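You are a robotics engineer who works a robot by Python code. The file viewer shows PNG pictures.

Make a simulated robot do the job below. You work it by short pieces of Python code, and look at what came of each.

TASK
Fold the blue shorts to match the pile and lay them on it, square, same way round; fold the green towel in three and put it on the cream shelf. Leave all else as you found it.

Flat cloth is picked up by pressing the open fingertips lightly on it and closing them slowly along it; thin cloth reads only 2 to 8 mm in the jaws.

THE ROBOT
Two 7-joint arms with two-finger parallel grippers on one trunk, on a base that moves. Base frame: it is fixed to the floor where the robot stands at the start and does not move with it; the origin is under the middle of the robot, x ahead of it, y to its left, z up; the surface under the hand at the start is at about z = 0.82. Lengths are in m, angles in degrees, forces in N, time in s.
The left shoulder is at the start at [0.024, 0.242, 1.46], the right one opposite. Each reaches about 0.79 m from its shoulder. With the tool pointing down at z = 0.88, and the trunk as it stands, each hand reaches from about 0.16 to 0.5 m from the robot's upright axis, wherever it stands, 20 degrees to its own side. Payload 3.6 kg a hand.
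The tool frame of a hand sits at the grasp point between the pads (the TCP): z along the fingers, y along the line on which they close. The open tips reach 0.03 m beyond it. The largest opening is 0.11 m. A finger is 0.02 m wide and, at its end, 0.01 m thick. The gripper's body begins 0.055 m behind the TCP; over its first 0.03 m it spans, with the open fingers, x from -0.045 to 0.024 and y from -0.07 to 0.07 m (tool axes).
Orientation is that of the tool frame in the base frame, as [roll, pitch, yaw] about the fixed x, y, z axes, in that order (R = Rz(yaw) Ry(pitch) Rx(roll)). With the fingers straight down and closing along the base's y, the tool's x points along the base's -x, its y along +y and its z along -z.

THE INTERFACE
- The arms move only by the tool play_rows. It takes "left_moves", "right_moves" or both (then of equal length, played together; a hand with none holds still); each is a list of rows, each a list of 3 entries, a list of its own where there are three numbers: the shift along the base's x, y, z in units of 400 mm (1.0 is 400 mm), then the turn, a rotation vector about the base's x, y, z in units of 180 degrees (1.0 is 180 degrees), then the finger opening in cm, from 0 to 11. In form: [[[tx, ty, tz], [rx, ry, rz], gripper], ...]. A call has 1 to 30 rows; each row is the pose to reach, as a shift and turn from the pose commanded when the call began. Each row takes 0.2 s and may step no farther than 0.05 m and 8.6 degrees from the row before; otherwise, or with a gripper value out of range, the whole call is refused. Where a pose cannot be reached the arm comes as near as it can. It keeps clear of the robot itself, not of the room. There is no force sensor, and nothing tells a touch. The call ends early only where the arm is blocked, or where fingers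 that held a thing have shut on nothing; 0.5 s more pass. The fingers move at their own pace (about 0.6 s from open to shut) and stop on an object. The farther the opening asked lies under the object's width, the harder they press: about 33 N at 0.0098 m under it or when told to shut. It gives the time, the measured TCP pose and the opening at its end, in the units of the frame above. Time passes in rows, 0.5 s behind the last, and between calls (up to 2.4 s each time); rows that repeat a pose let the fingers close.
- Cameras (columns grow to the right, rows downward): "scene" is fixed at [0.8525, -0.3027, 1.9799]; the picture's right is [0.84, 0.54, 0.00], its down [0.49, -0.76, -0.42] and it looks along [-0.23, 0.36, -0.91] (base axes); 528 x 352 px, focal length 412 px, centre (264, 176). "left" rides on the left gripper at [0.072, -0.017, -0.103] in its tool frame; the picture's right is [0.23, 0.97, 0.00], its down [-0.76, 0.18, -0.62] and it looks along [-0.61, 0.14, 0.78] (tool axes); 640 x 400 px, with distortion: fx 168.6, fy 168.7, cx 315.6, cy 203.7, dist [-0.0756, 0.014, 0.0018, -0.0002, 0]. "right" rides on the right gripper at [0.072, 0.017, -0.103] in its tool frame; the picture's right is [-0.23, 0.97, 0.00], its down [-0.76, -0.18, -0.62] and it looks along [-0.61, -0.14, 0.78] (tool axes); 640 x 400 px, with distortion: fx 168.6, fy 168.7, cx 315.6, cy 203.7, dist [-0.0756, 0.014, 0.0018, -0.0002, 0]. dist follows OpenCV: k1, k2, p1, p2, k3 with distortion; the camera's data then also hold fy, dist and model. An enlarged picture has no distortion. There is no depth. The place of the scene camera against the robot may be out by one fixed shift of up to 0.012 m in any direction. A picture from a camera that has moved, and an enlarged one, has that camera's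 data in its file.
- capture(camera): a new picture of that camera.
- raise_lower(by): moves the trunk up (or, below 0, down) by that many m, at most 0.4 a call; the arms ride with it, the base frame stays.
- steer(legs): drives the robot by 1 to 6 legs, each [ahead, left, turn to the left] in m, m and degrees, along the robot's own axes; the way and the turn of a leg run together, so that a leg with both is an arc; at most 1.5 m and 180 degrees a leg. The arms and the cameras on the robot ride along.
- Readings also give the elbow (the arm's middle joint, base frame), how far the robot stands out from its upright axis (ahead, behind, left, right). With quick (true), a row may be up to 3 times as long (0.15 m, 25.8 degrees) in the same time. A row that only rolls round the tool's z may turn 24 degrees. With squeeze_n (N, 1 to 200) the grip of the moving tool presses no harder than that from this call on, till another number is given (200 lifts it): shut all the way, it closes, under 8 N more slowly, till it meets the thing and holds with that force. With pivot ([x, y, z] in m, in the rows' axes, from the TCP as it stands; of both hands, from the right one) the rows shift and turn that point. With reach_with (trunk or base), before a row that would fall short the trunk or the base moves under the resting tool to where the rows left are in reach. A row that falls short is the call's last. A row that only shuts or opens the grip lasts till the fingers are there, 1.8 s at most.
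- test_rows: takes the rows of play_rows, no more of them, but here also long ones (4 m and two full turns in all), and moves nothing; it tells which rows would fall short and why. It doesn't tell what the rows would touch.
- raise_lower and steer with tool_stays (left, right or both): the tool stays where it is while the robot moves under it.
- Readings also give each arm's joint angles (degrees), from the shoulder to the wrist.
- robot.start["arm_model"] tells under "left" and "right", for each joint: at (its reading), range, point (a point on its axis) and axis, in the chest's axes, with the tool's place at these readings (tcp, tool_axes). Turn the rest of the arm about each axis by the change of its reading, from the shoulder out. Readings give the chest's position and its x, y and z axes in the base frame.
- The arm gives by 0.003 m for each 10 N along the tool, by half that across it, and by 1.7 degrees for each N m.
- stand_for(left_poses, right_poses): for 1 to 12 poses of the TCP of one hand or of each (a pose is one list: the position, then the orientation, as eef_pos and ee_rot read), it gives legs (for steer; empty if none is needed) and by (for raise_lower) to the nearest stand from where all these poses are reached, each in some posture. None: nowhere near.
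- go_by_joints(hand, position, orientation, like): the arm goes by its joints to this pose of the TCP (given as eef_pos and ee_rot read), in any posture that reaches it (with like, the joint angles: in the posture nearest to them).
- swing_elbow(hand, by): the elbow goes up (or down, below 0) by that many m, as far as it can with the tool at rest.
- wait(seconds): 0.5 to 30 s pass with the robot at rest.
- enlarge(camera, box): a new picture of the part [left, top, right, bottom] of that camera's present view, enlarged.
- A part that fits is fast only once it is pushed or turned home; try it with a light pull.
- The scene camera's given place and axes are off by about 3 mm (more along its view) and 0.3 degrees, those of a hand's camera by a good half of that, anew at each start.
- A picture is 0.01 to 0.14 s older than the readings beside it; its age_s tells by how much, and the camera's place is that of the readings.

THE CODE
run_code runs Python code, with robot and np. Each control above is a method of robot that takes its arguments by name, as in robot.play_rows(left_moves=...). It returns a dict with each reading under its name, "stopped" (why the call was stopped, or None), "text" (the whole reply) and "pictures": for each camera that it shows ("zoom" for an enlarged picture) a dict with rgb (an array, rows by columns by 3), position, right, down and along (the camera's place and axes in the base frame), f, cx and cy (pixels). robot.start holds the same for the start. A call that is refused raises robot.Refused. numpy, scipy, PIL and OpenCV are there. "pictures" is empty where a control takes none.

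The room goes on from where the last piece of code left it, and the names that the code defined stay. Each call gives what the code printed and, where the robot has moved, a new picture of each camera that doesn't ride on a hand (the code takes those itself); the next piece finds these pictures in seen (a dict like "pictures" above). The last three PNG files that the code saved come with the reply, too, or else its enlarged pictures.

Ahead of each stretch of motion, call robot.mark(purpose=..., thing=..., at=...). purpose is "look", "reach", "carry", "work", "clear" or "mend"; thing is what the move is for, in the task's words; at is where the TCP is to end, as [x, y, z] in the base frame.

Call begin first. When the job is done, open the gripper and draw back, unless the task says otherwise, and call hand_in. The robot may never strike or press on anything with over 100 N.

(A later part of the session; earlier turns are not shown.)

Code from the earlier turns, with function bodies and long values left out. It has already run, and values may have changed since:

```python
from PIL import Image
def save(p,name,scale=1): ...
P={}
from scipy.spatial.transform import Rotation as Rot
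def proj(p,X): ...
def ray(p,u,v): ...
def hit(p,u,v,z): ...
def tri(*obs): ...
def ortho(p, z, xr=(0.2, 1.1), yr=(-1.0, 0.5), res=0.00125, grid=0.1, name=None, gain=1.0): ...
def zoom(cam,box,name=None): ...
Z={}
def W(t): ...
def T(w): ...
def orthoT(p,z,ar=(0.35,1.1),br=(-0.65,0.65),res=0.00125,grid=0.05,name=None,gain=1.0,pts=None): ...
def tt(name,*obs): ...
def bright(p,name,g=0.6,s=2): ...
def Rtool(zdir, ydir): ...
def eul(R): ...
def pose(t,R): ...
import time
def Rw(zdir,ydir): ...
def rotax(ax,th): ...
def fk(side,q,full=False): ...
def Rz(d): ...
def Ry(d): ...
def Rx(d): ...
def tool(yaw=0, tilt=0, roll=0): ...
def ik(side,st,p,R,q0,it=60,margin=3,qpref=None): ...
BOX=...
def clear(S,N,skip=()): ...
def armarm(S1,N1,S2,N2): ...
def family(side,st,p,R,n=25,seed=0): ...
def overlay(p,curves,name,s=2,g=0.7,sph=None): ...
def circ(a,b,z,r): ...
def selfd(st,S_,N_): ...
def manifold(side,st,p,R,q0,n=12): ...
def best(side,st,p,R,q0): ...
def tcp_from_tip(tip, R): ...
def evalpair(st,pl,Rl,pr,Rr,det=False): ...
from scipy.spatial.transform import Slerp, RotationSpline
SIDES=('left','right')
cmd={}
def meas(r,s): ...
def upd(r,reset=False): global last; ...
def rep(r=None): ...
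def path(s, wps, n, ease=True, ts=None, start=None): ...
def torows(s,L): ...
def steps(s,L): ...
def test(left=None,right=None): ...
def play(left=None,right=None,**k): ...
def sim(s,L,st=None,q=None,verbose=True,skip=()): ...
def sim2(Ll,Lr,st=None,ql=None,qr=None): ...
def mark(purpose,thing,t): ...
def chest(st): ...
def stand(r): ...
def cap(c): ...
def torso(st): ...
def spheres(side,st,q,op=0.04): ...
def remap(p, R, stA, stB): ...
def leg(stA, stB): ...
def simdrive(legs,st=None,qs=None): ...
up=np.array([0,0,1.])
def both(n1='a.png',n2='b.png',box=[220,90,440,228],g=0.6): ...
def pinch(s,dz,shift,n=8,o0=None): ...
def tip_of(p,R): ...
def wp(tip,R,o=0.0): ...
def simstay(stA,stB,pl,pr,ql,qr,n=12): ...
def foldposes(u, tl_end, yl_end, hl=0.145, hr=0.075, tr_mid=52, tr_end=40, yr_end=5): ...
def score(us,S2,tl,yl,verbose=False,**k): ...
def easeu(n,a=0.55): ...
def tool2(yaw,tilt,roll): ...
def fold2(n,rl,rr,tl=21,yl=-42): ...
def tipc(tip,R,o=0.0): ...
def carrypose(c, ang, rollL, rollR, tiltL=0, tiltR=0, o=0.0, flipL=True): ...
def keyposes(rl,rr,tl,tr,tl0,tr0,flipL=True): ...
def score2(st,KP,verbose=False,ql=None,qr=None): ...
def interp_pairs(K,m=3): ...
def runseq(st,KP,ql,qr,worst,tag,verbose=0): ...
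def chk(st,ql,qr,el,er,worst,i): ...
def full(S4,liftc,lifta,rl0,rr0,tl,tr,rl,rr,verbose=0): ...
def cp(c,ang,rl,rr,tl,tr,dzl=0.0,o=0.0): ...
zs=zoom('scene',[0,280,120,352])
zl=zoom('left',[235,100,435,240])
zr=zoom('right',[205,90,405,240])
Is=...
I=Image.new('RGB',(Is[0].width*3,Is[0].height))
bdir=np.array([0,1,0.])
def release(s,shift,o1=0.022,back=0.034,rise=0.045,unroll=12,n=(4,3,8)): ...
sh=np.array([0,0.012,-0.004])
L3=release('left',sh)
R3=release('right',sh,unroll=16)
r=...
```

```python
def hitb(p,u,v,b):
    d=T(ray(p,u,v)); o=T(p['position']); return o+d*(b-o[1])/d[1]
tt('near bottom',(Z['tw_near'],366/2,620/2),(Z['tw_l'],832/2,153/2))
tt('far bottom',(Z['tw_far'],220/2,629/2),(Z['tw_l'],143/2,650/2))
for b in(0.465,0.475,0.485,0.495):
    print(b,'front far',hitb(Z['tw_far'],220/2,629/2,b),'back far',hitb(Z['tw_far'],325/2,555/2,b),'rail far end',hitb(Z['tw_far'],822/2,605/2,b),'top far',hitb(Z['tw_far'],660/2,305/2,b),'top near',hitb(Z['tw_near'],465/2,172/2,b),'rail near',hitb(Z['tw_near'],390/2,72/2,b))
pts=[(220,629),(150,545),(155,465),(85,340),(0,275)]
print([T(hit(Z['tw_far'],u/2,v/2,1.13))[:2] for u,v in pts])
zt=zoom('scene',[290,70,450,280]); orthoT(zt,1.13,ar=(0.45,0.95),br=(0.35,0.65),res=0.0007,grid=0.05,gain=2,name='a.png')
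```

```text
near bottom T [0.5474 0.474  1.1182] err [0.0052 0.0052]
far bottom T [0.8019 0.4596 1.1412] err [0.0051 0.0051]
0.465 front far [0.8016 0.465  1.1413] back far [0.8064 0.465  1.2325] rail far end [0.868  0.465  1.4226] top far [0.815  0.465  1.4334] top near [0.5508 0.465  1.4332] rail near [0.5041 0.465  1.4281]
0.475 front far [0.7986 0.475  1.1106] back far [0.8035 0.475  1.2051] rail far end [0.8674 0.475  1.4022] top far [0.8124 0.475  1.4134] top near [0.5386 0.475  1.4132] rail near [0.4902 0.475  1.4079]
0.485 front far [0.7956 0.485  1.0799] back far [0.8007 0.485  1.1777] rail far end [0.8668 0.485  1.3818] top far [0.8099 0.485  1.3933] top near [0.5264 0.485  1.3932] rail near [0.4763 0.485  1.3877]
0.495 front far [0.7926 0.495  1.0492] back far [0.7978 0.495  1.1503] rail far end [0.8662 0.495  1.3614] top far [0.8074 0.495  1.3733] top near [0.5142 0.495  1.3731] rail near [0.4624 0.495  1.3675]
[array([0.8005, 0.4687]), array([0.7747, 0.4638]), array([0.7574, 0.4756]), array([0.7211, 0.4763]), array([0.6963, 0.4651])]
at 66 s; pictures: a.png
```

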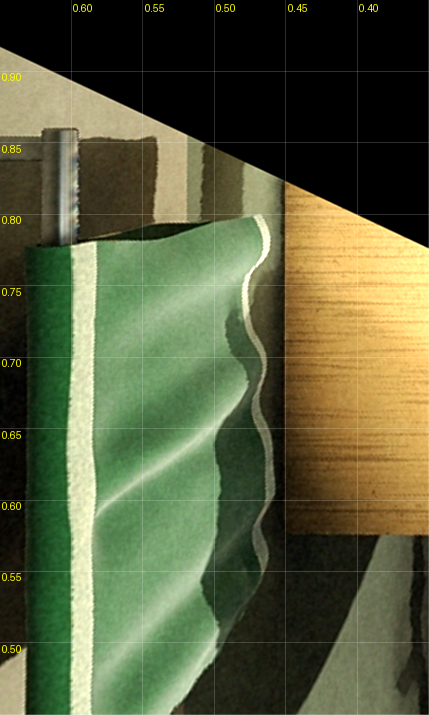

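```python
BOX['pile']=([0.51,-0.50,0.82],[0.84,-0.205,0.885]); BOX['towel']=([0.53,0.455,1.12],[0.815,0.50,1.41]); BOX['rail']=([0.475,0.465,1.37],[0.88,0.56,1.415]); BOX['bike']=([-0.7,-1.2,0],[1.0,-0.58,0.97])
def aim(s,az,el):
    a,e=np.radians(az),np.radians(el); z=np.array([np.cos(e)*np.cos(a),np.cos(e)*np.sin(a),np.sin(e)]); x=np.array([-np.sin(a),np.cos(a),0.])*(1 if s=='left' else -1)
    return np.stack([x,np.cross(z,x),z],1)
def pz(s,tip,az,el,o=0.0): return tipc(tip,aim(s,az,el),o)
class Sim:
    def __init__(s):
        s.st=stand(last); s.q={k:np.array(last[k+'_joint angles'],float) for k in SIDES}; s.c={k:list(cmd[k]) for k in SIDES}; s.w={}
    def copy(s):
        import copy; return copy.deepcopy(s)
    def check(s,tag,err,skip):
        X={k:spheres(k,s.st,s.q[k],s.c[k][2]) for k in SIDES}
        for k in SIDES:
            q=s.q[k]; c=clear(*X[k],skip=skip); c['self']=selfd(s.st,*X[k])[:2]; c['ik']=(0.1-err[k]*10,''); c['q4']=(min(q[3]-12,144-q[3])/300,''); c['q2']=((q[1]+23)/150,''); c['q6']=((164-abs(q[5]))/300,''); c['q5']=((164-abs(q[4]))/200,'');c['q7']=((172-abs(q[6]))/200,''); c['q3']=((147-abs(q[2]))/200,''); c['sing']=(abs(q[5])/400,'')
            if 'table' in c: c['table']=(c['table'][0]+0.015,c['table'][1])
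            for kk,v in c.items():
                if (k,kk) not in s.w or v[0]<s.w[k,kk][0]: s.w[k,kk]=(round(float(v[0]),3),v[1],tag)
        d=armarm(*X['left'],*X['right'])
        if 'aa' not in s.w or d[0]<s.w['aa'][0]: s.w['aa']=(round(d[0],3),d[1:],tag)
    def rows(s,tag,WL,WR,n,ts=None,skip=(),v=False):
        Ls={'left':path('left',WL,n,ease=False,ts=ts,start=s.c['left']),'right':path('right',WR,n,ease=False,ts=ts,start=s.c['right'])}
        for i in range(n):
            err={}
            for k in SIDES:
                s.c[k]=list(Ls[k][i]); s.q[k],err[k]=ik(k,s.st,s.c[k][0],s.c[k][1],s.q[k],it=25)
            s.check((tag,i),err,skip)
        if v: print(tag,np.round(s.q['left']),np.round(s.q['right']),[np.round(spheres(k,s.st,s.q[k])[0][5,:3],2) for k in SIDES])
    def drive(s,tag,S,n=6,skip=()):
        st0=s.st
        for j in range(1,n+1):
            s.st=tuple(np.array(st0)+(np.array(S)-np.array(st0))*j/n); s.check((tag,j),{k:0 for k in SIDES},skip)
        for k in SIDES: p,R=remap(s.c[k][0],s.c[k][1],S,st0); s.c[k]=[p,R,s.c[k][2]]
    def score(s): return min(v[0] for v in s.w.values())
    def show(s,th=0.06): print({k:v for k,v in s.w.items() if v[0]<th})
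def rm(w,stA,stB): p,R=remap(w[0],w[1],stA,stB); return (p,R,w[2])
def seqAC(x,v=False):
    S5=(x['a5'],x['b5'],x['h5'],1.2,7.85); m=Sim(); st=m.st
    preL=rm(pz('left',[0.545,0.40,1.07],x['azl']-5,x['elp'],0.06),st,S5); preR=rm(pz('right',[0.745,0.35,1.07],x['azr']-10,x['elp'],0.06),st,S5)
    def mid(k,w): 
        p,R,o=m.c[k]; Rm=Slerp([0,1],Rot.from_matrix([R,w[1]]))(0.4).as_matrix(); return (p*0.6+w[0]*0.4+up*0.05,Rm,0.045)
    m.rows('A',[mid('left',preL),preL],[mid('right',preR),preR],8,ts=[0.4,1],v=v)
    m.drive('B',S5)
    m.rows('C',[pz('left',[0.565,0.468,1.11],x['azl'],x['el'],0.06),pz('left',[0.565,0.482,1.152],x['azl'],x['el'],0.06)],[pz('right',[0.785,0.468,1.11],x['azr'],x['el'],0.06),pz('right',[0.785,0.482,1.152],x['azr'],x['el'],0.06)],4,skip=('towel',),v=v)
    return m
rng=np.random.default_rng(4); out=[]; t0=time.time()
while time.time()-t0<50:
    x=dict(a5=round(rng.uniform(0.2,0.26),3),b5=round(rng.uniform(-0.05,0.05),3),h5=round(rng.uniform(45,68)),azl=round(rng.uniform(70,92)),azr=round(rng.uniform(75,95)),el=round(rng.uniform(38,55)),elp=round(rng.uniform(0,25)))
    out.append((seqAC(x).score(),x))
out.sort(key=lambda o:-o[0]); print(len(out))
for o in out[:5]: print(o); seqAC(o[1],True).show()
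```

```text
898
(0.036, {'a5': 0.248, 'b5': -0.015, 'h5': 48, 'azl': 71, 'azr': 92, 'el': 41, 'elp': 6})
A [  53.   11.  -79.  115.   -1. -138.   32.] [ 111.   43. -138.  112.  -37.  -63.   76.] [array([0.62, 0.04, 0.98]), array([ 0.29, -0.59,  1.23])]
C [  71.   17.  -91.   92.  -21. -129.   45.] [  88.   13. -117.   44.  -63.  -82.  127.] [array([0.25, 0.44, 1.06]), array([0.71, 0.07, 1.13])]
{('left', 'wall'): (0.043, 'finger', ('C', 3)), ('left', 'towel'): (0.058, 'finger', ('B', 6)), ('left', 'q4'): (0.04, '', ('A', 4)), ('right', 'wall'): (0.042, 'finger', ('C', 3)), ('right', 'shelf'): (0.036, 'finger', ('B', 3)), ('right', 'bike'): (0.054, 'cam', ('A', 7)), ('right', 'q4'): (0.043, '', ('A', 4)), ('right', 'q3'): (0.047, '', ('A', 7))}
(0.036, {'a5': 0.258, 'b5': -0.013, 'h5': 46, 'azl': 76, 'azr': 94, 'el': 39, 'elp': 8})
A [  50.   10.  -78.  114.   -2. -146.   36.] [ 111.   38. -140.  110.  -39.  -67.   82.] [array([0.61, 0.04, 0.97]), array([ 0.31, -0.57,  1.23])]
C [  70.   18.  -89.   95.  -15. -137.   44.] [  90.   10. -121.   45.  -61.  -81.  129.] [array([0.27, 0.44, 1.05]), array([0.71, 0.06, 1.14])]
{('left', 'wall'): (0.044, 'finger', ('C', 3)), ('left', 'q4'): (0.036, '', ('A', 3)), ('right', 'wall'): (0.044, 'finger', ('C', 3)), ('right', 'shelf'): (0.04, 'finger', ('B', 3)), ('right', 'q4'): (0.045, '', ('A', 4)), ('right', 'q3'): (0.036, '', ('A', 7))}
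(0.035, {'a5': 0.257, 'b5': -0.018, 'h5': 49, 'azl': 74, 'azr': 84, 'el': 38, 'elp': 18})
A [  47.   10.  -78.  108.  -26. -126.   27.] [ 105.   35. -139.  110.  -24.  -93.   83.] [array([0.6 , 0.05, 0.96]), array([ 0.33, -0.57,  1.21])]
C [  62.   15.  -79.   93.  -33. -118.   32.] [  97.   14. -130.   59.  -40.  -87.  113.] [array([0.25, 0.42, 1.02]), array([0.73, 0.07, 1.17])]
{('left', 'wall'): (0.045, 'finger', ('C', 3)), ('left', 'q4'): (0.04, '', ('A', 3)), ('right', 'wall'): (0.044, 'finger', ('C', 3)), ('right', 'shelf'): (0.045, 'finger', ('B', 3)), ('right', 'pile'): (0.059, 'wrist', ('B', 1)), ('right', 'bike'): (0.047, 'cam', ('A', 7)), ('right', 'q4'): (0.051, '', ('A', 4)), ('right', 'q3'): (0.035, '', ('A', 6))}
(0.034, {'a5': 0.246, 'b5': 0.006, 'h5': 49, 'azl': 74, 'azr': 88, 'el': 38, 'elp': 2})
A [  54.    4.  -79.  112.   10. -151.   40.] [ 113.   49. -137.  119.  -29.  -62.   65.] [array([0.61, 0.01, 0.98]), array([ 0.25, -0.6 ,  1.23])]
C [  74.   12.  -95.   92.   -6. -141.   51.] [  91.   23. -116.   62.  -61.  -78.  113.] [array([0.27, 0.45, 1.07]), array([0.74, 0.05, 1.15])]
{('left', 'wall'): (0.045, 'finger', ('C', 3)), ('left', 'towel'): (0.056, 'finger', ('B', 6)), ('left', 'q4'): (0.04, '', ('A', 3)), ('left', 'q6'): (0.044, '', ('A', 7)), ('right', 'wall'): (0.044, 'finger', ('C', 3)), ('right', 'shelf'): (0.047, 'finger', ('B', 3)), ('right', 'q4'): (0.034, '', ('A', 4)), ('right', 'q3'): (0.052, '', ('A', 7))}
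(0.033, {'a5': 0.248, 'b5': -0.021, 'h5': 56, 'azl': 87, 'azr': 82, 'el': 53, 'elp': 13})
A [  53.   -6.  -80.   90.   -9. -141.   37.] [ 108.   48. -140.  118.  -22.  -89.   74.] [array([ 0.57, -0.04,  0.98]), array([ 0.26, -0.6 ,  1.21])]
C [  71.   -4.  -93.   58.  -26. -133.   52.] [  86.   17. -119.   45.  -43. -101.  121.] [array([0.28, 0.37, 1.06]), array([0.71, 0.11, 1.12])]
{('left', 'wall'): (0.036, 'finger', ('C', 3)), ('left', 'q4'): (0.054, '', ('A', 3)), ('right', 'wall'): (0.036, 'finger', ('C', 3)), ('right', 'shelf'): (0.04, 'finger', ('B', 4)), ('right', 'bike'): (0.033, 'cam', ('A', 7)), ('right', 'q4'): (0.034, '', ('A', 4)), ('right', 'q3'): (0.033, '', ('A', 6)), 'aa': (0.038, ('wrist', 'wrist'), ('A', 5))}
at 66 s; pictures: none, as the robot has not moved
```

```python
def relp(s,st,xyz,az,el,o):
    t=np.array([st[0],st[1],0])+Rz(st[2])@np.array(xyz); return pz(s,t,az+st[2],el,o)
def seqAC(x,v=False):
    S5=(x['a5'],x['b5'],x['h5'],1.2,7.85); m=Sim(); st=m.st
    preL=relp('left',st,[x['lx'],x['ly'],x['lz']],x['laz'],x['lel'],0.06); preR=relp('right',st,[x['rx'],x['ry'],x['rz']],x['raz'],x['rel'],0.06)
    m.rows('A',[preL],[preR],5,v=v)
    m.drive('B',S5)
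    m.rows('C',[pz('left',[0.56,0.44,1.075],x['azl'],x['el']-18,0.06),pz('left',[0.565,0.482,1.152],x['azl'],x['el'],0.06)],[pz('right',[0.775,0.435,1.075],x['azr'],x['el']-18,0.06),pz('right',[0.785,0.482,1.152],x['azr'],x['el'],0.06)],8,ts=[0.7,1],skip=('towel',),v=v)
    return m
def optimize(f,x0,sig,T=40,seed=0,bounds={}):
    rng=np.random.default_rng(seed); t0=time.time()
    def val(x):
        m=f(x); v=np.array([w[0] for w in m.w.values()]); return -np.log(np.exp(-np.minimum(v,0.08)/0.008).sum())*0.008
    xb=dict(x0); vb=val(xb); n=0
    while time.time()-t0<T:
        x=dict(xb); sc=rng.choice([0.3,0.6,1.0])
        for k in sig:
            if rng.random()<0.4:
                x[k]=round(x[k]+rng.normal()*sig[k]*sc,3)
                if k in bounds: x[k]=float(np.clip(x[k],*bounds[k]))
        v=val(x); n+=1
        if v>vb: xb,vb=x,v
    print(n,round(vb,3),xb); return xb
x0=dict(a5=0.248,b5=-0.015,h5=50,azl=78,azr=90,el=42,lx=0.53,ly=0.0,lz=1.02,laz=10,lel=-35,rx=0.48,ry=-0.18,rz=1.04,raz=15,rel=-45)
sig=dict(a5=0.01,b5=0.02,h5=4,azl=4,azr=4,el=3,lx=0.03,ly=0.03,lz=0.03,laz=10,lel=10,rx=0.03,ry=0.03,rz=0.03,raz=10,rel=10)
xa=optimize(seqAC,x0,sig,55,bounds=dict(a5=(0.18,0.255),azl=(76,95),azr=(80,98),el=(40,55),ry=(-0.24,0),b5=(-0.05,0.05)))
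mA=seqAC(xa,True); mA.show(0.07)
```

```text
1075 0.036 {'a5': 0.235, 'b5': -0.015, 'h5': np.float64(44.659), 'azl': 78.327, 'azr': 85.643, 'el': 40.0, 'lx': np.float64(0.552), 'ly': np.float64(0.031), 'lz': np.float64(0.988), 'laz': np.float64(-6.886), 'lel': np.float64(-25.593), 'rx': np.float64(0.6), 'ry': -0.12, 'rz': np.float64(0.998), 'raz': np.float64(14.149), 'rel': np.float64(-29.486)}
A [  63.   23.  -76.  117.   31. -105.   17.] [ 100.   41. -110.  116.   36.  -68.   21.] [array([0.67, 0.09, 1.03]), array([ 0.3 , -0.58,  1.19])]
C [  69.   15.  -86.   88.  -18. -135.   43.] [ 77.   8. -83.  38. -99. -64. 120.] [array([0.27, 0.43, 1.05]), array([0.67, 0.05, 1.09])]
{('left', 'wall'): (0.043, 'finger', ('C', 7)), ('right', 'wall'): (0.043, 'finger', ('C', 7))}
at 66 s; pictures: none, as the robot has not moved
```

```python
HT=0.116
def pair(c,az,el,o=0.0,h=None,daz=0,dz=0.0):
    h=HT if h is None else h; e=Rz(az)@np.array([0,1,0.])
    return pz('left',np.array(c)+e*h+up*dz,az-daz,el,o),pz('right',np.array(c)-e*h,az+daz,el,o)
def rowsP(m,tag,K,n,**k): m.rows(tag,[x[0] for x in K],[x[1] for x in K],n,**k)
def seqDG(x,v=False,m0=None):
    m=(m0 or mA).copy(); m.w={}
    for k in SIDES: m.c[k][2]=0.0
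    bc=x['bc']
    rowsP(m,'D',[pair([0.665,0.385,1.22],82,25),pair([x['da'],x['db'],1.40],x['daz'],x['del'])],6,skip=('towel',),v=v)
    m.drive('E',(x['a6'],x['b6'],x['h6'],1.2,7.85),skip=('towel',))
    if v: print('after drive',[m.c[k][0] for k in SIDES])
    m.w['pileclear']=((m.c['right'][0][1]+0.22)/2,'','E')
    rowsP(m,'F1',[pair([0.85,bc,1.36],0,x['fel'])],4,skip=('towel',),v=v)
    rowsP(m,'F2',[pair([0.68,bc,1.17],0,(x['fel']+x['gel'])/2),pair([0.52,bc,0.985],0,x['gel'])],7,skip=('towel',),v=v)
    rowsP(m,'F3',[pair([0.60,bc,0.925],0,-112),pair([0.68,bc,0.845],0,-120)],4,skip=('towel',),v=v)
    rowsP(m,'G1',[pair([0.76,bc,0.87],0,-100,0.04),pair([0.845,bc,0.825],0,-90,0.04)],3,skip=('towel',),v=v)
    rowsP(m,'G2',[pair([0.70,bc,0.93],0,-85),pair([0.57,bc,0.845],0,-70)],5,skip=('towel',),v=v)
    return m
x0=dict(bc=0.02,da=0.62,db=0.29,daz=60,**{'del':0},a6=0.23,b6=-0.05,h6=3,fel=-25,gel=-100)
sig=dict(bc=0.015,da=0.03,db=0.03,daz=6,**{'del':8},a6=0.01,b6=0.015,h6=3,fel=6,gel=5)
xd=optimize(seqDG,x0,sig,56,bounds=dict(a6=(0.18,0.255),bc=(0.0,0.1),b6=(-0.09,0.05),gel=(-115,-70),fel=(-50,0)))
mD=seqDG(xd,True); mD.show(0.07)
```

```text
399 0.017 {'bc': 0.007, 'da': np.float64(0.604), 'db': np.float64(0.357), 'daz': np.float64(55.671), 'del': np.float64(6.142), 'a6': 0.221, 'b6': -0.043, 'h6': np.float64(4.188), 'fel': -23.67, 'gel': -97.364}
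D [  82.   -2.  -34.  125.   34. -147.   -8.] [123.  42. -80. 124.  54. -90.  17.] [array([0.35, 0.4 , 1.14]), array([ 0.74, -0.11,  1.31])]
after drive [array([0.684 , 0.1046, 1.3968]), array([ 0.7448, -0.1193,  1.3968])]
F1 [  90.   -1.  -19.   91.   57. -133.  -22.] [ 129.   25.  -84.   92.   88. -103.   12.] [array([0.58, 0.21, 1.18]), array([ 0.56, -0.37,  1.35])]
F2 [  79.   40.  -69.  134.  144. -135.   49.] [107.  31. -98. 132. 130. -96.  43.] [array([0.5 , 0.4 , 1.13]), array([ 0.59, -0.39,  1.24])]
F3 [  68.   13.  -64.   59.  136. -151.   11.] [  85.   16.  -99.   64.  144. -111.   -3.] [array([0.54, 0.27, 1.05]), array([ 0.61, -0.32,  1.12])]
G1 [  76.   -5.  -45.   21.   70. -101.  -44.] [ 83.   5. -93.  38. 111. -91. -25.] [array([0.57, 0.18, 1.1 ]), array([ 0.61, -0.26,  1.12])]
G2 [  22.   29.  -46.  136.   71. -140.   16.] [  90.   24. -116.  133.   77. -102.   63.] [array([0.35, 0.34, 0.93]), array([ 0.6 , -0.36,  1.14])]
{('left', 'shelf'): (0.034, 'wrist', ('G1', 2)), ('left', 'rail'): (0.039, 'finger', ('D', 5)), ('left', 'q4'): (0.027, '', ('G2', 4)), ('left', 'q6'): (0.036, '', ('F2', 1)), ('right', 'shelf'): (0.025, 'cam', ('D', 1)), ('right', 'pile'): (0.06, 'cam', ('G1', 2)), ('right', 'self'): (0.051, 'wrist', ('G2', 4)), ('right', 'q4'): (0.037, '', ('G2', 4)), 'pileclear': (np.float64(0.05036327355659835), '', 'E')}
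at 66 s; pictures: none, as the robot has not moved
```

```python
x=xa; st=stand(last)
preL=relp('left',st,[x['lx'],x['ly'],x['lz']+0.01],x['laz'],x['lel'],0.06); preR=relp('right',st,[x['rx']-0.02,x['ry'],x['rz']+0.02],x['raz'],x['rel'],0.06)
La=path('left',[preL],16); Ra=path('right',[preR],16)
sim2(La,Ra); r=test(La,Ra)
```

```text
left maxerr 0.0 q end [  64.   23.  -75.  118.   33. -107.   17.] elbow [0.6753 0.085  1.0354] {'shelf': (0.056, 'wrist', 0)}
right maxerr 0.0 q end [ 102.   43. -109.  122.   40.  -72.   22.] elbow [ 0.2949 -0.5842  1.2048] {}
arm-arm (0.08507326097351531, 'body', 'body') 9
steps L (np.float64(0.0125), np.float64(4.6))
steps R (np.float64(0.022), np.float64(6.5))
every row is in reach
at 66 s; pictures: scene
```

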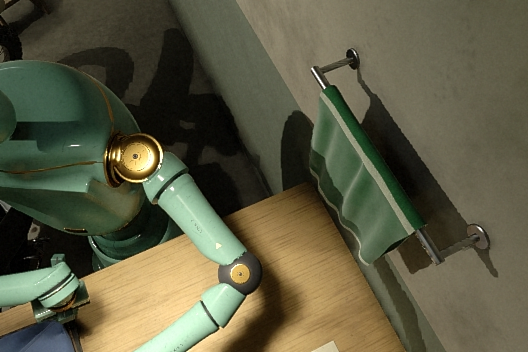

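```python
def arc(L,h): n=len(L); return [(p+up*h*np.sin(np.pi*(i+1)/n),R,o) for i,(p,R,o) in enumerate(L)]
La=arc(La,0.04); Ra=arc(Ra,0.05)
sim2(La,Ra); r=test(La,Ra)
if 'every row' in r['text']:
    mark('reach','green towel',[0.565,0.47,1.13])
    r=play(La[:8],Ra[:8])
    Q={c:cap(c) for c in('left','right','scene')}
    bright(Q['left'],'a.png',0.6); bright(Q['right'],'b.png',0.6); bright(zoom('scene',[0,280,120,352]),'c.png',0.7)
```

```text
left maxerr 0.0 q end [  69.   24.  -81.  118.   36. -107.   23.] elbow [0.688  0.0837 1.059 ] {'shelf': (0.054, 'wrist', 0)}
right maxerr 0.0 q end [ 94.  44. -99. 122.  41. -75.  16.] elbow [ 0.2878 -0.5865  1.1748] {}
arm-arm (0.0869286110348245, 'body', 'body') 9
steps L (np.float64(0.0139), np.float64(4.6))
steps R (np.float64(0.0227), np.float64(6.5))
every row is in reach
t 69.5 stopped None stand [  0.233  -0.052 -29.3     1.2     7.845] chest x [0.4805, -0.8663, -0.1365] out [0.58, 0.32, 0.51, 0.36]
  left p [ 0.7505 -0.223   1.017 ] err [-1.   1.   0.3] ang 0.1 open 0.0455 q [80.3, 45.1, -80.9, 120.0, 57.7, -69.1, -21.4] elbow [0.7095 0.1893 1.129 ] {}
  right p [ 0.6096 -0.3103  1.0377] err [-1.7  0.6  1.1] ang 0.1 open 0.0448 q [106.1, 15.4, -100.3, 120.0, 99.2, -121.3, 80.8] elbow [ 0.4148 -0.4925  1.2371] {}
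at 70 s; pictures: scene, a.png, b.png, c.png
```

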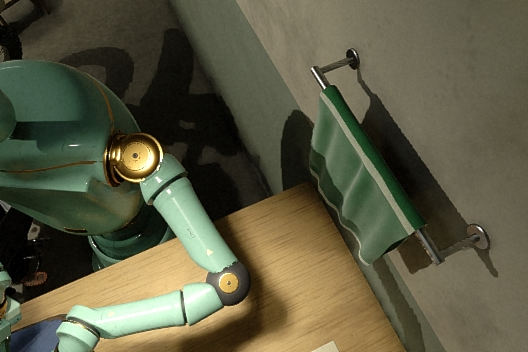

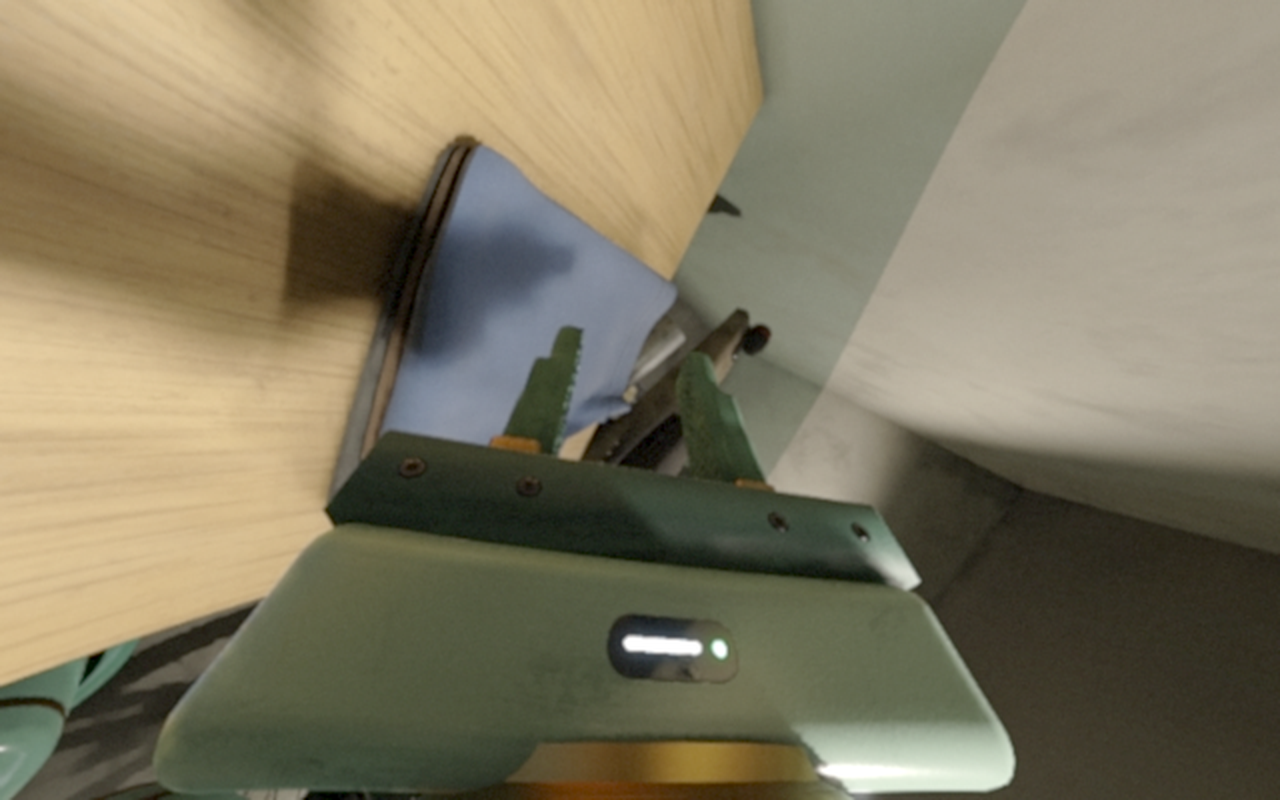

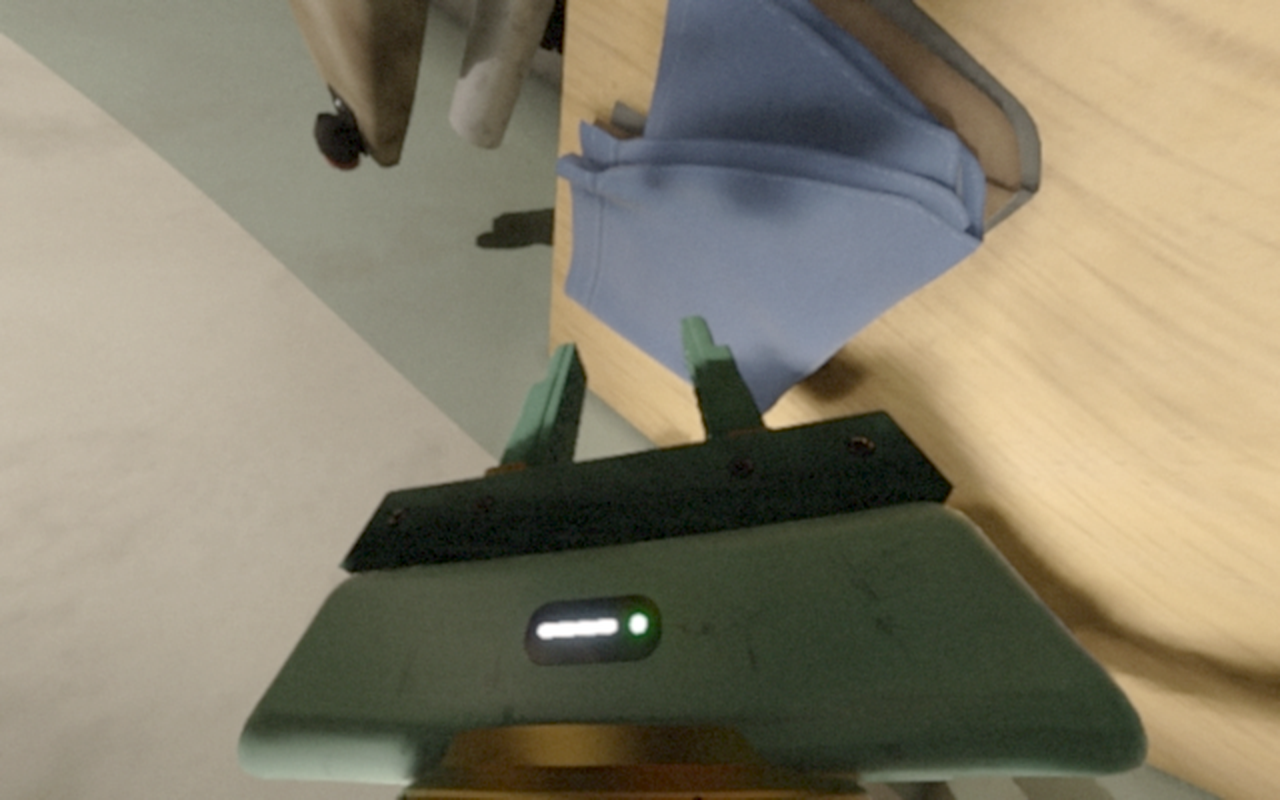

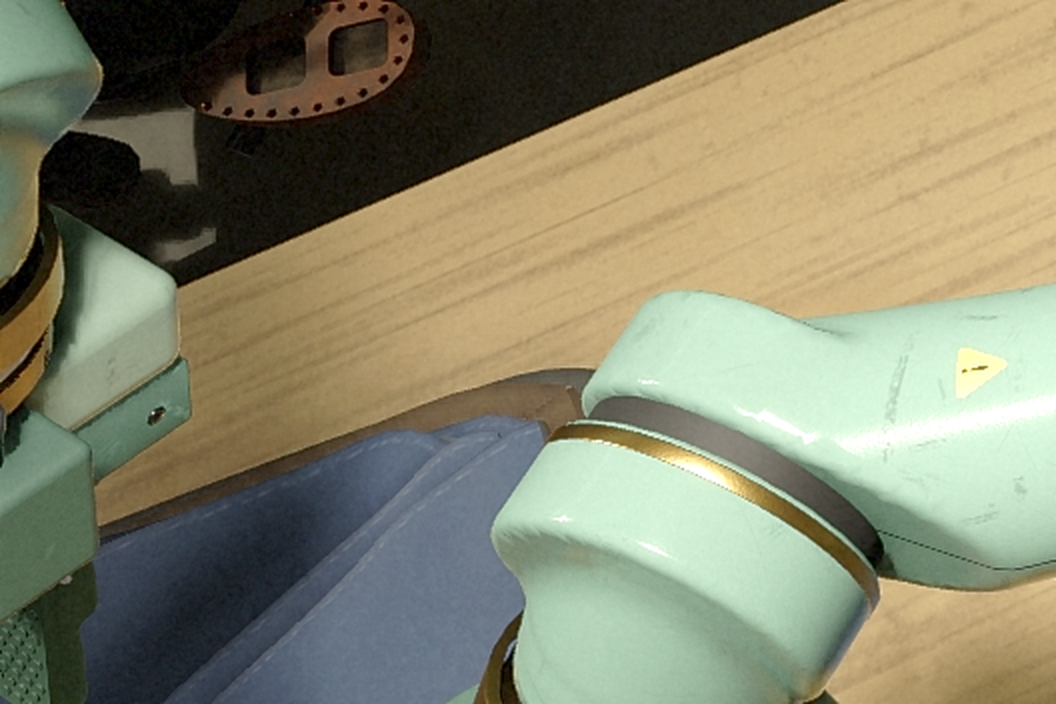

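```python
brown=[(0.8213,-0.2202),(0.838,-0.485),(0.648,-0.492),(0.62,-0.43),(0.546,-0.43),(0.526,-0.413),(0.528,-0.28),(0.547,-0.23)]
zr=zoom('right',[255,0,535,215]); zl=zoom('left',[150,50,370,240])
I1=orthoT(zr,0.86,ar=(0.48,0.9),br=(-0.58,-0.15),res=0.0007,grid=0.05,gain=1.4,pts=brown)
I2=orthoT(zl,0.868,ar=(0.48,0.9),br=(-0.58,-0.15),res=0.0007,grid=0.05,gain=1.4,pts=brown)
I=Image.new('RGB',(I1.width*2,I1.height)); I.paste(I1,(0,0)); I.paste(I2,(I1.width,0)); I.save('c.png')
bright(zoom('right',[265,45,345,110]),'a.png',0.7)
print(T(zr['position']),T(zl['position']))
tt('curl top',(Q['right'],558/2,162/2),(Q['left'],630/2,407/2))
tt('waist seam',(Q['right'],565/2,291/2),(Q['left'],676/2,290/2))
tt('fold seam',(Q['right'],763/2,413/2),(Q['left'],478/2,146/2))
```

```text
[ 0.4977 -0.2998  1.0972] [ 0.7683 -0.1108  1.0738]
curl top T [ 0.6847 -0.4965  0.879 ] err [0.0072 0.0072]
waist seam T [ 0.8406 -0.4798  0.871 ] err [0.0056 0.0056]
fold seam T [ 0.8151 -0.2094  0.8567] err [0.0152 0.0152]
at 70 s; pictures: c.png, a.png
```

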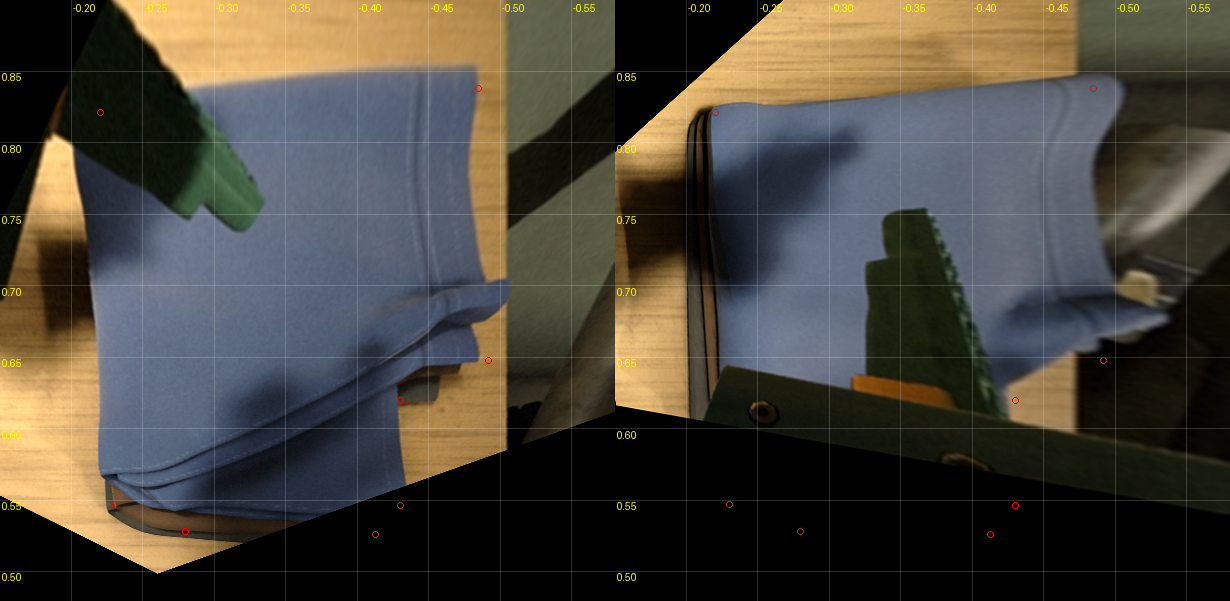

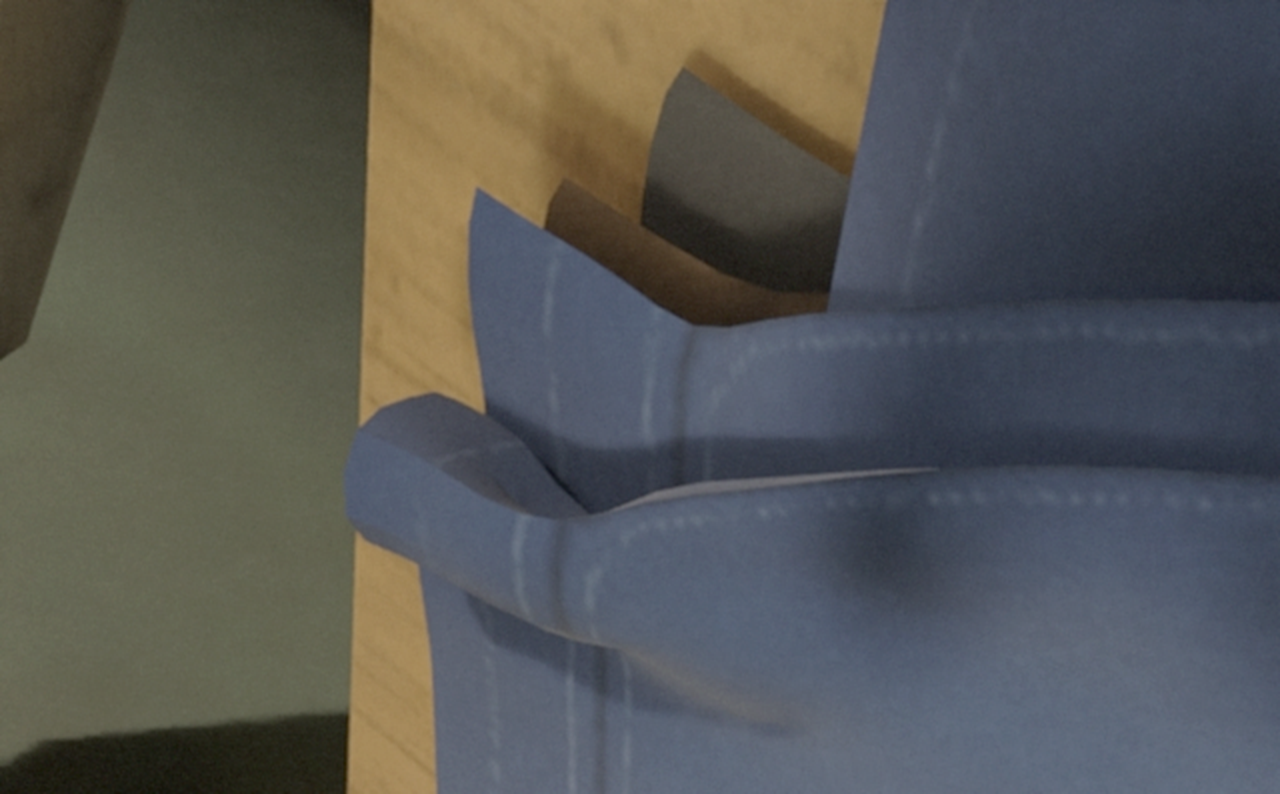

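```python
r=play(La[8:],Ra[8:])
S5=(0.235,-0.015,45,1.2,7.85)
lg=leg(stand(last),S5); print(lg); simdrive([lg])
Qp={c:cap(c) for c in('left','right')}
bright(Qp['left'],'a.png',0.6); bright(Qp['right'],'b.png',0.6)
```

```text
t 72.2 stopped None stand [  0.233  -0.052 -29.3     1.199   7.869] chest x [0.4805, -0.8662, -0.1369] out [0.6, 0.32, 0.4, 0.51]
  left p [ 0.7066 -0.2794  1.0113] err [-1.3  0.1  0.3] ang 0.1 open 0.0603 q [69.0, 23.3, -80.8, 118.4, 35.8, -107.7, 22.9] elbow [0.6879 0.0827 1.057 ] {}
  right p [ 0.6535 -0.4335  1.0337] err [-1.5  0.5  0.9] ang 0.2 open 0.0607 q [93.6, 45.0, -99.1, 122.7, 40.5, -74.9, 16.0] elbow [ 0.2862 -0.5872  1.1741] {}
[0.0073906068144396495, 0.039487077160948895, 74.3]
end [ 0.235 -0.015 45.     1.199  7.869] {('left', 'wall'): (0.04, 'upper', 19), ('left', 'towel'): (0.058, 'upper', 11), ('right', 'shelf'): (0.072, 'upper', 19)}
at 72 s; pictures: scene, a.png, b.png
```

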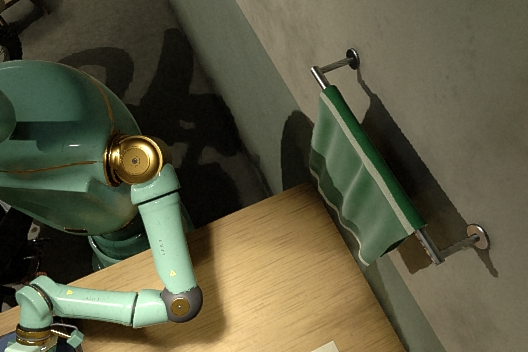

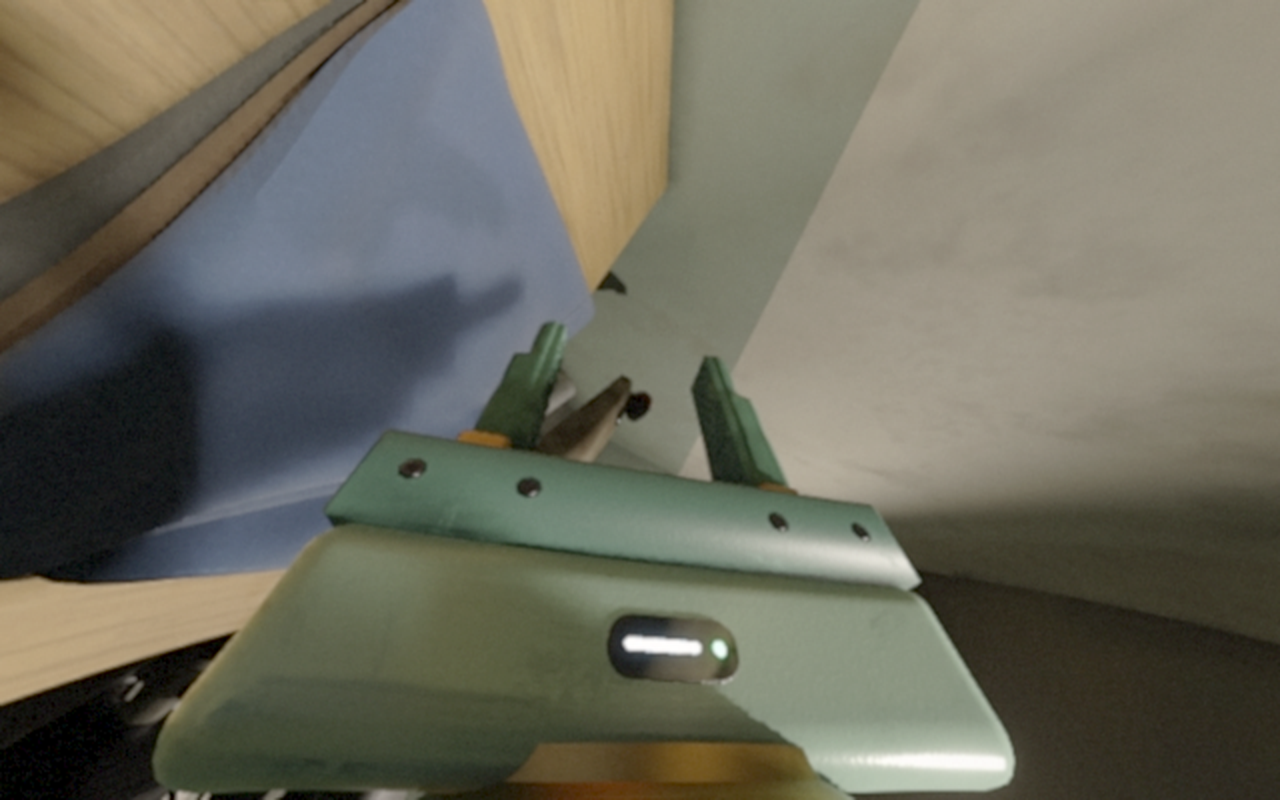

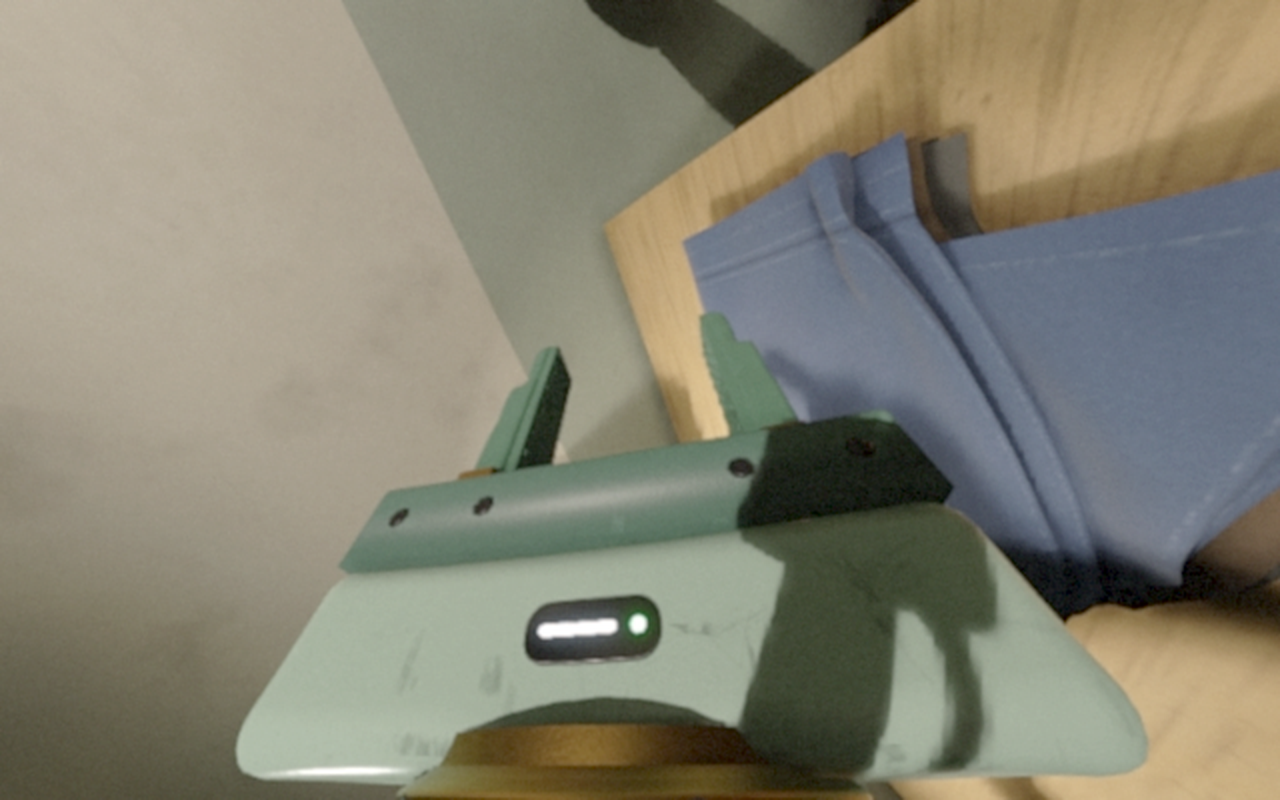

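```python
S5=(0.238,-0.024,44.5,1.2,7.85)
lg=leg(stand(last),S5); simdrive([lg])
r=robot.steer(legs=[lg]); upd(r,True); rep(r)
Q={c:cap(c) for c in('left','right','scene')}
bright(Q['left'],'a.png',0.55); bright(Q['right'],'b.png',0.55)
```

```text
end [ 0.238 -0.024 44.5    1.199  7.869] {('left', 'wall'): (0.048, 'upper', 19), ('left', 'towel'): (0.061, 'upper', 11), ('right', 'shelf'): (0.07, 'upper', 19)}
t 76.1 stopped None stand [ 0.236 -0.024 45.     1.199  7.863] chest x [0.9633, 0.2309, -0.1368] out [0.6, 0.29, 0.4, 0.51]
  left p [0.5833 0.3726 1.0114] err [0. 0. 0.] ang 0.0 open 0.0603 q [69.0, 23.4, -80.8, 118.5, 35.8, -107.7, 22.9] elbow [0.2293 0.4517 1.0571] {'wall': (0.049, 'upper')}
  right p [0.718  0.2804 1.0337] err [0. 0. 0.] ang 0.0 open 0.0607 q [93.6, 45.0, -99.1, 122.7, 40.5, -74.9, 16.0] elbow [ 0.7676 -0.1146  1.1741] {}
at 76 s; pictures: scene, a.png, b.png
```

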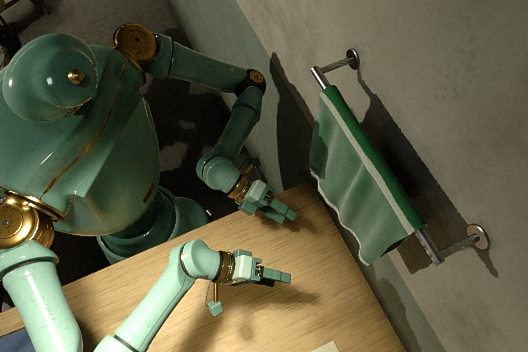

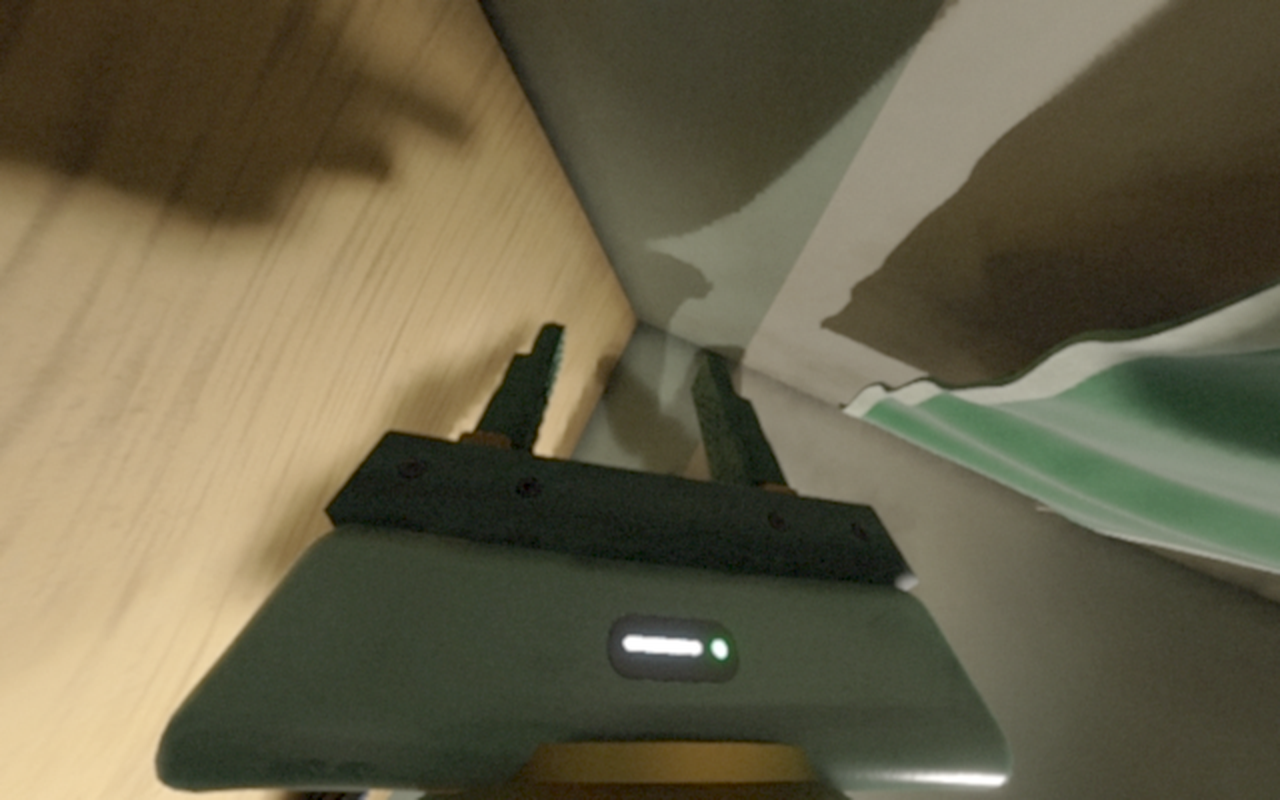

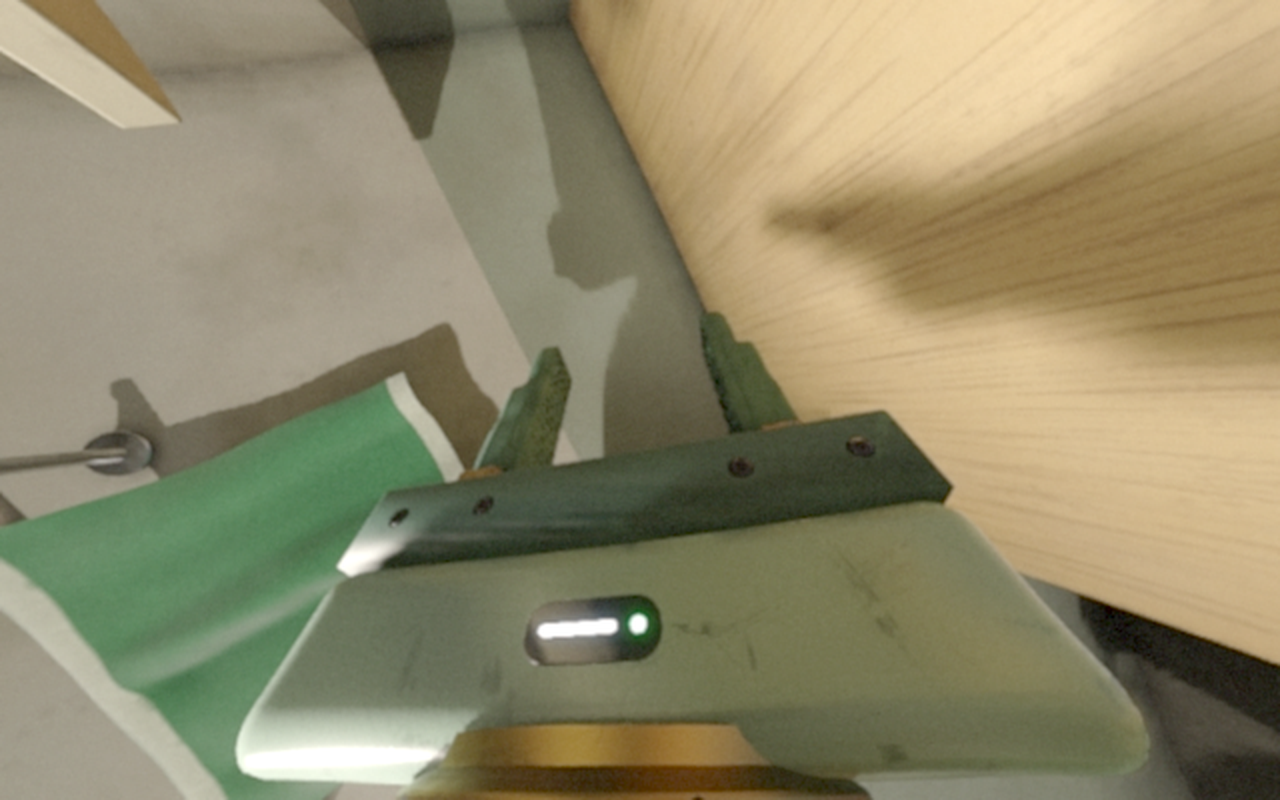

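```python
tt('far corner',(Q['right'],403/2,372/2),(Q['left'],843/2,408/2),(Z['tw_far'],220/2,629/2))
tt('far corner RL',(Q['right'],403/2,372/2),(Q['left'],843/2,408/2))
tt('shelf corner',(Q['right'],122/2,128/2),(P['scene'],668/2,682/2))
AL,AR,EL=79,86,41
Lc=path('left',[pz('left',[0.562,0.43,1.05],66,12,0.06),pz('left',[0.566,0.473,1.105],AL,EL,0.06)],15,ts=[0.58,1])
Rc=path('right',[pz('right',[0.765,0.40,1.05],76,10,0.06),pz('right',[0.782,0.473,1.105],AR,EL,0.06)],15,ts=[0.58,1])
sim2(Lc,Rc); r=test(Lc,Rc)
```

```text
far corner T [0.8011 0.4593 1.1479] err [0.0048 0.0058 0.0036]
far corner RL T [0.7974 0.4541 1.1459] err [0.0041 0.0041]
shelf corner T [0.8968 0.33   1.1552] err [0.0003 0.0003]
left maxerr 0.0 q end [  66.   12.  -90.   80.  -16. -140.   53.] elbow [0.2718 0.408  1.0336] {'wall': (0.05, 'upper', 0), 'towel': (0.002, 'finger', 14)}
right maxerr 0.0002 q end [  74.   -3.  -82.   13. -102.  -78.  136.] elbow [0.622  0.0855 1.0733] {'wall': (0.051, 'finger', 14), 'shelf': (0.071, 'upper', 1), 'towel': (0.003, 'finger', 14)}
arm-arm (0.10272453712461696, 'body', 'body') 0
steps L (np.float64(0.0112), np.float64(6.8))
steps R (np.float64(0.0164), np.float64(6.3))
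every row is in reach
at 76 s; pictures: scene
```

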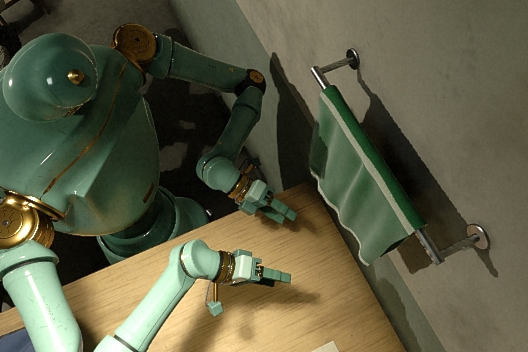

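```python
AL,AR,EL=79,78,41
Lc=path('left',[pz('left',[0.562,0.425,1.06],66,12,0.06),pz('left',[0.568,0.463,1.115],AL,EL,0.06)],15,ts=[0.58,1])
Rc=path('right',[pz('right',[0.765,0.39,1.06],72,10,0.06),pz('right',[0.781,0.460,1.115],AR,EL,0.06)],15,ts=[0.58,1])
sim2(Lc,Rc); r=test(Lc,Rc)
if 'every row' in r['text']:
    mark('reach','green towel',Lc[-1][0])
    r=play(Lc,Rc)
    Q={c:cap(c) for c in('left','right','scene')}
    bright(Q['left'],'a.png',0.55); bright(Q['right'],'b.png',0.55); bright(zoom('scene',[250,120,430,290]),'c.png',0.6)
```

```text
left maxerr 0.0 q end [  67.   12.  -90.   82.  -14. -141.   52.] elbow [0.2759 0.4076 1.0373] {'wall': (0.05, 'upper', 0), 'towel': (0.012, 'finger', 14)}
right maxerr 0.0001 q end [ 72.  10. -83.  43. -90. -68. 107.] elbow [0.6711 0.0338 1.0632] {'wall': (0.065, 'finger', 14), 'shelf': (0.071, 'upper', 1), 'towel': (0.015, 'finger', 14)}
arm-arm (0.09409895185570785, 'wrist', 'wrist') 14
steps L (np.float64(0.0106), np.float64(6.8))
steps R (np.float64(0.0157), np.float64(6.1))
every row is in reach
t 79.5 stopped None stand [ 0.236 -0.024 45.     1.199  7.874] chest x [0.9633, 0.2309, -0.137] out [0.76, 0.29, 0.34, 0.35]
  left p [0.564  0.4407 1.0958] err [ 0.4 -0.1  0.5] ang 0.3 open 0.0603 q [67.0, 11.9, -90.7, 82.5, -14.7, -141.3, 51.6] elbow [0.2764 0.4101 1.0372] {'towel': (0.017, 'finger')}
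  right p [0.777  0.4379 1.0958] err [0.7 0.  0.5] ang 0.2 open 0.0607 q [72.1, 11.7, -84.2, 46.6, -87.1, -68.1, 104.4] elbow [0.6807 0.0314 1.064 ] {'towel': (0.021, 'finger')}
at 79 s; pictures: scene, a.png, b.png, c.png
```

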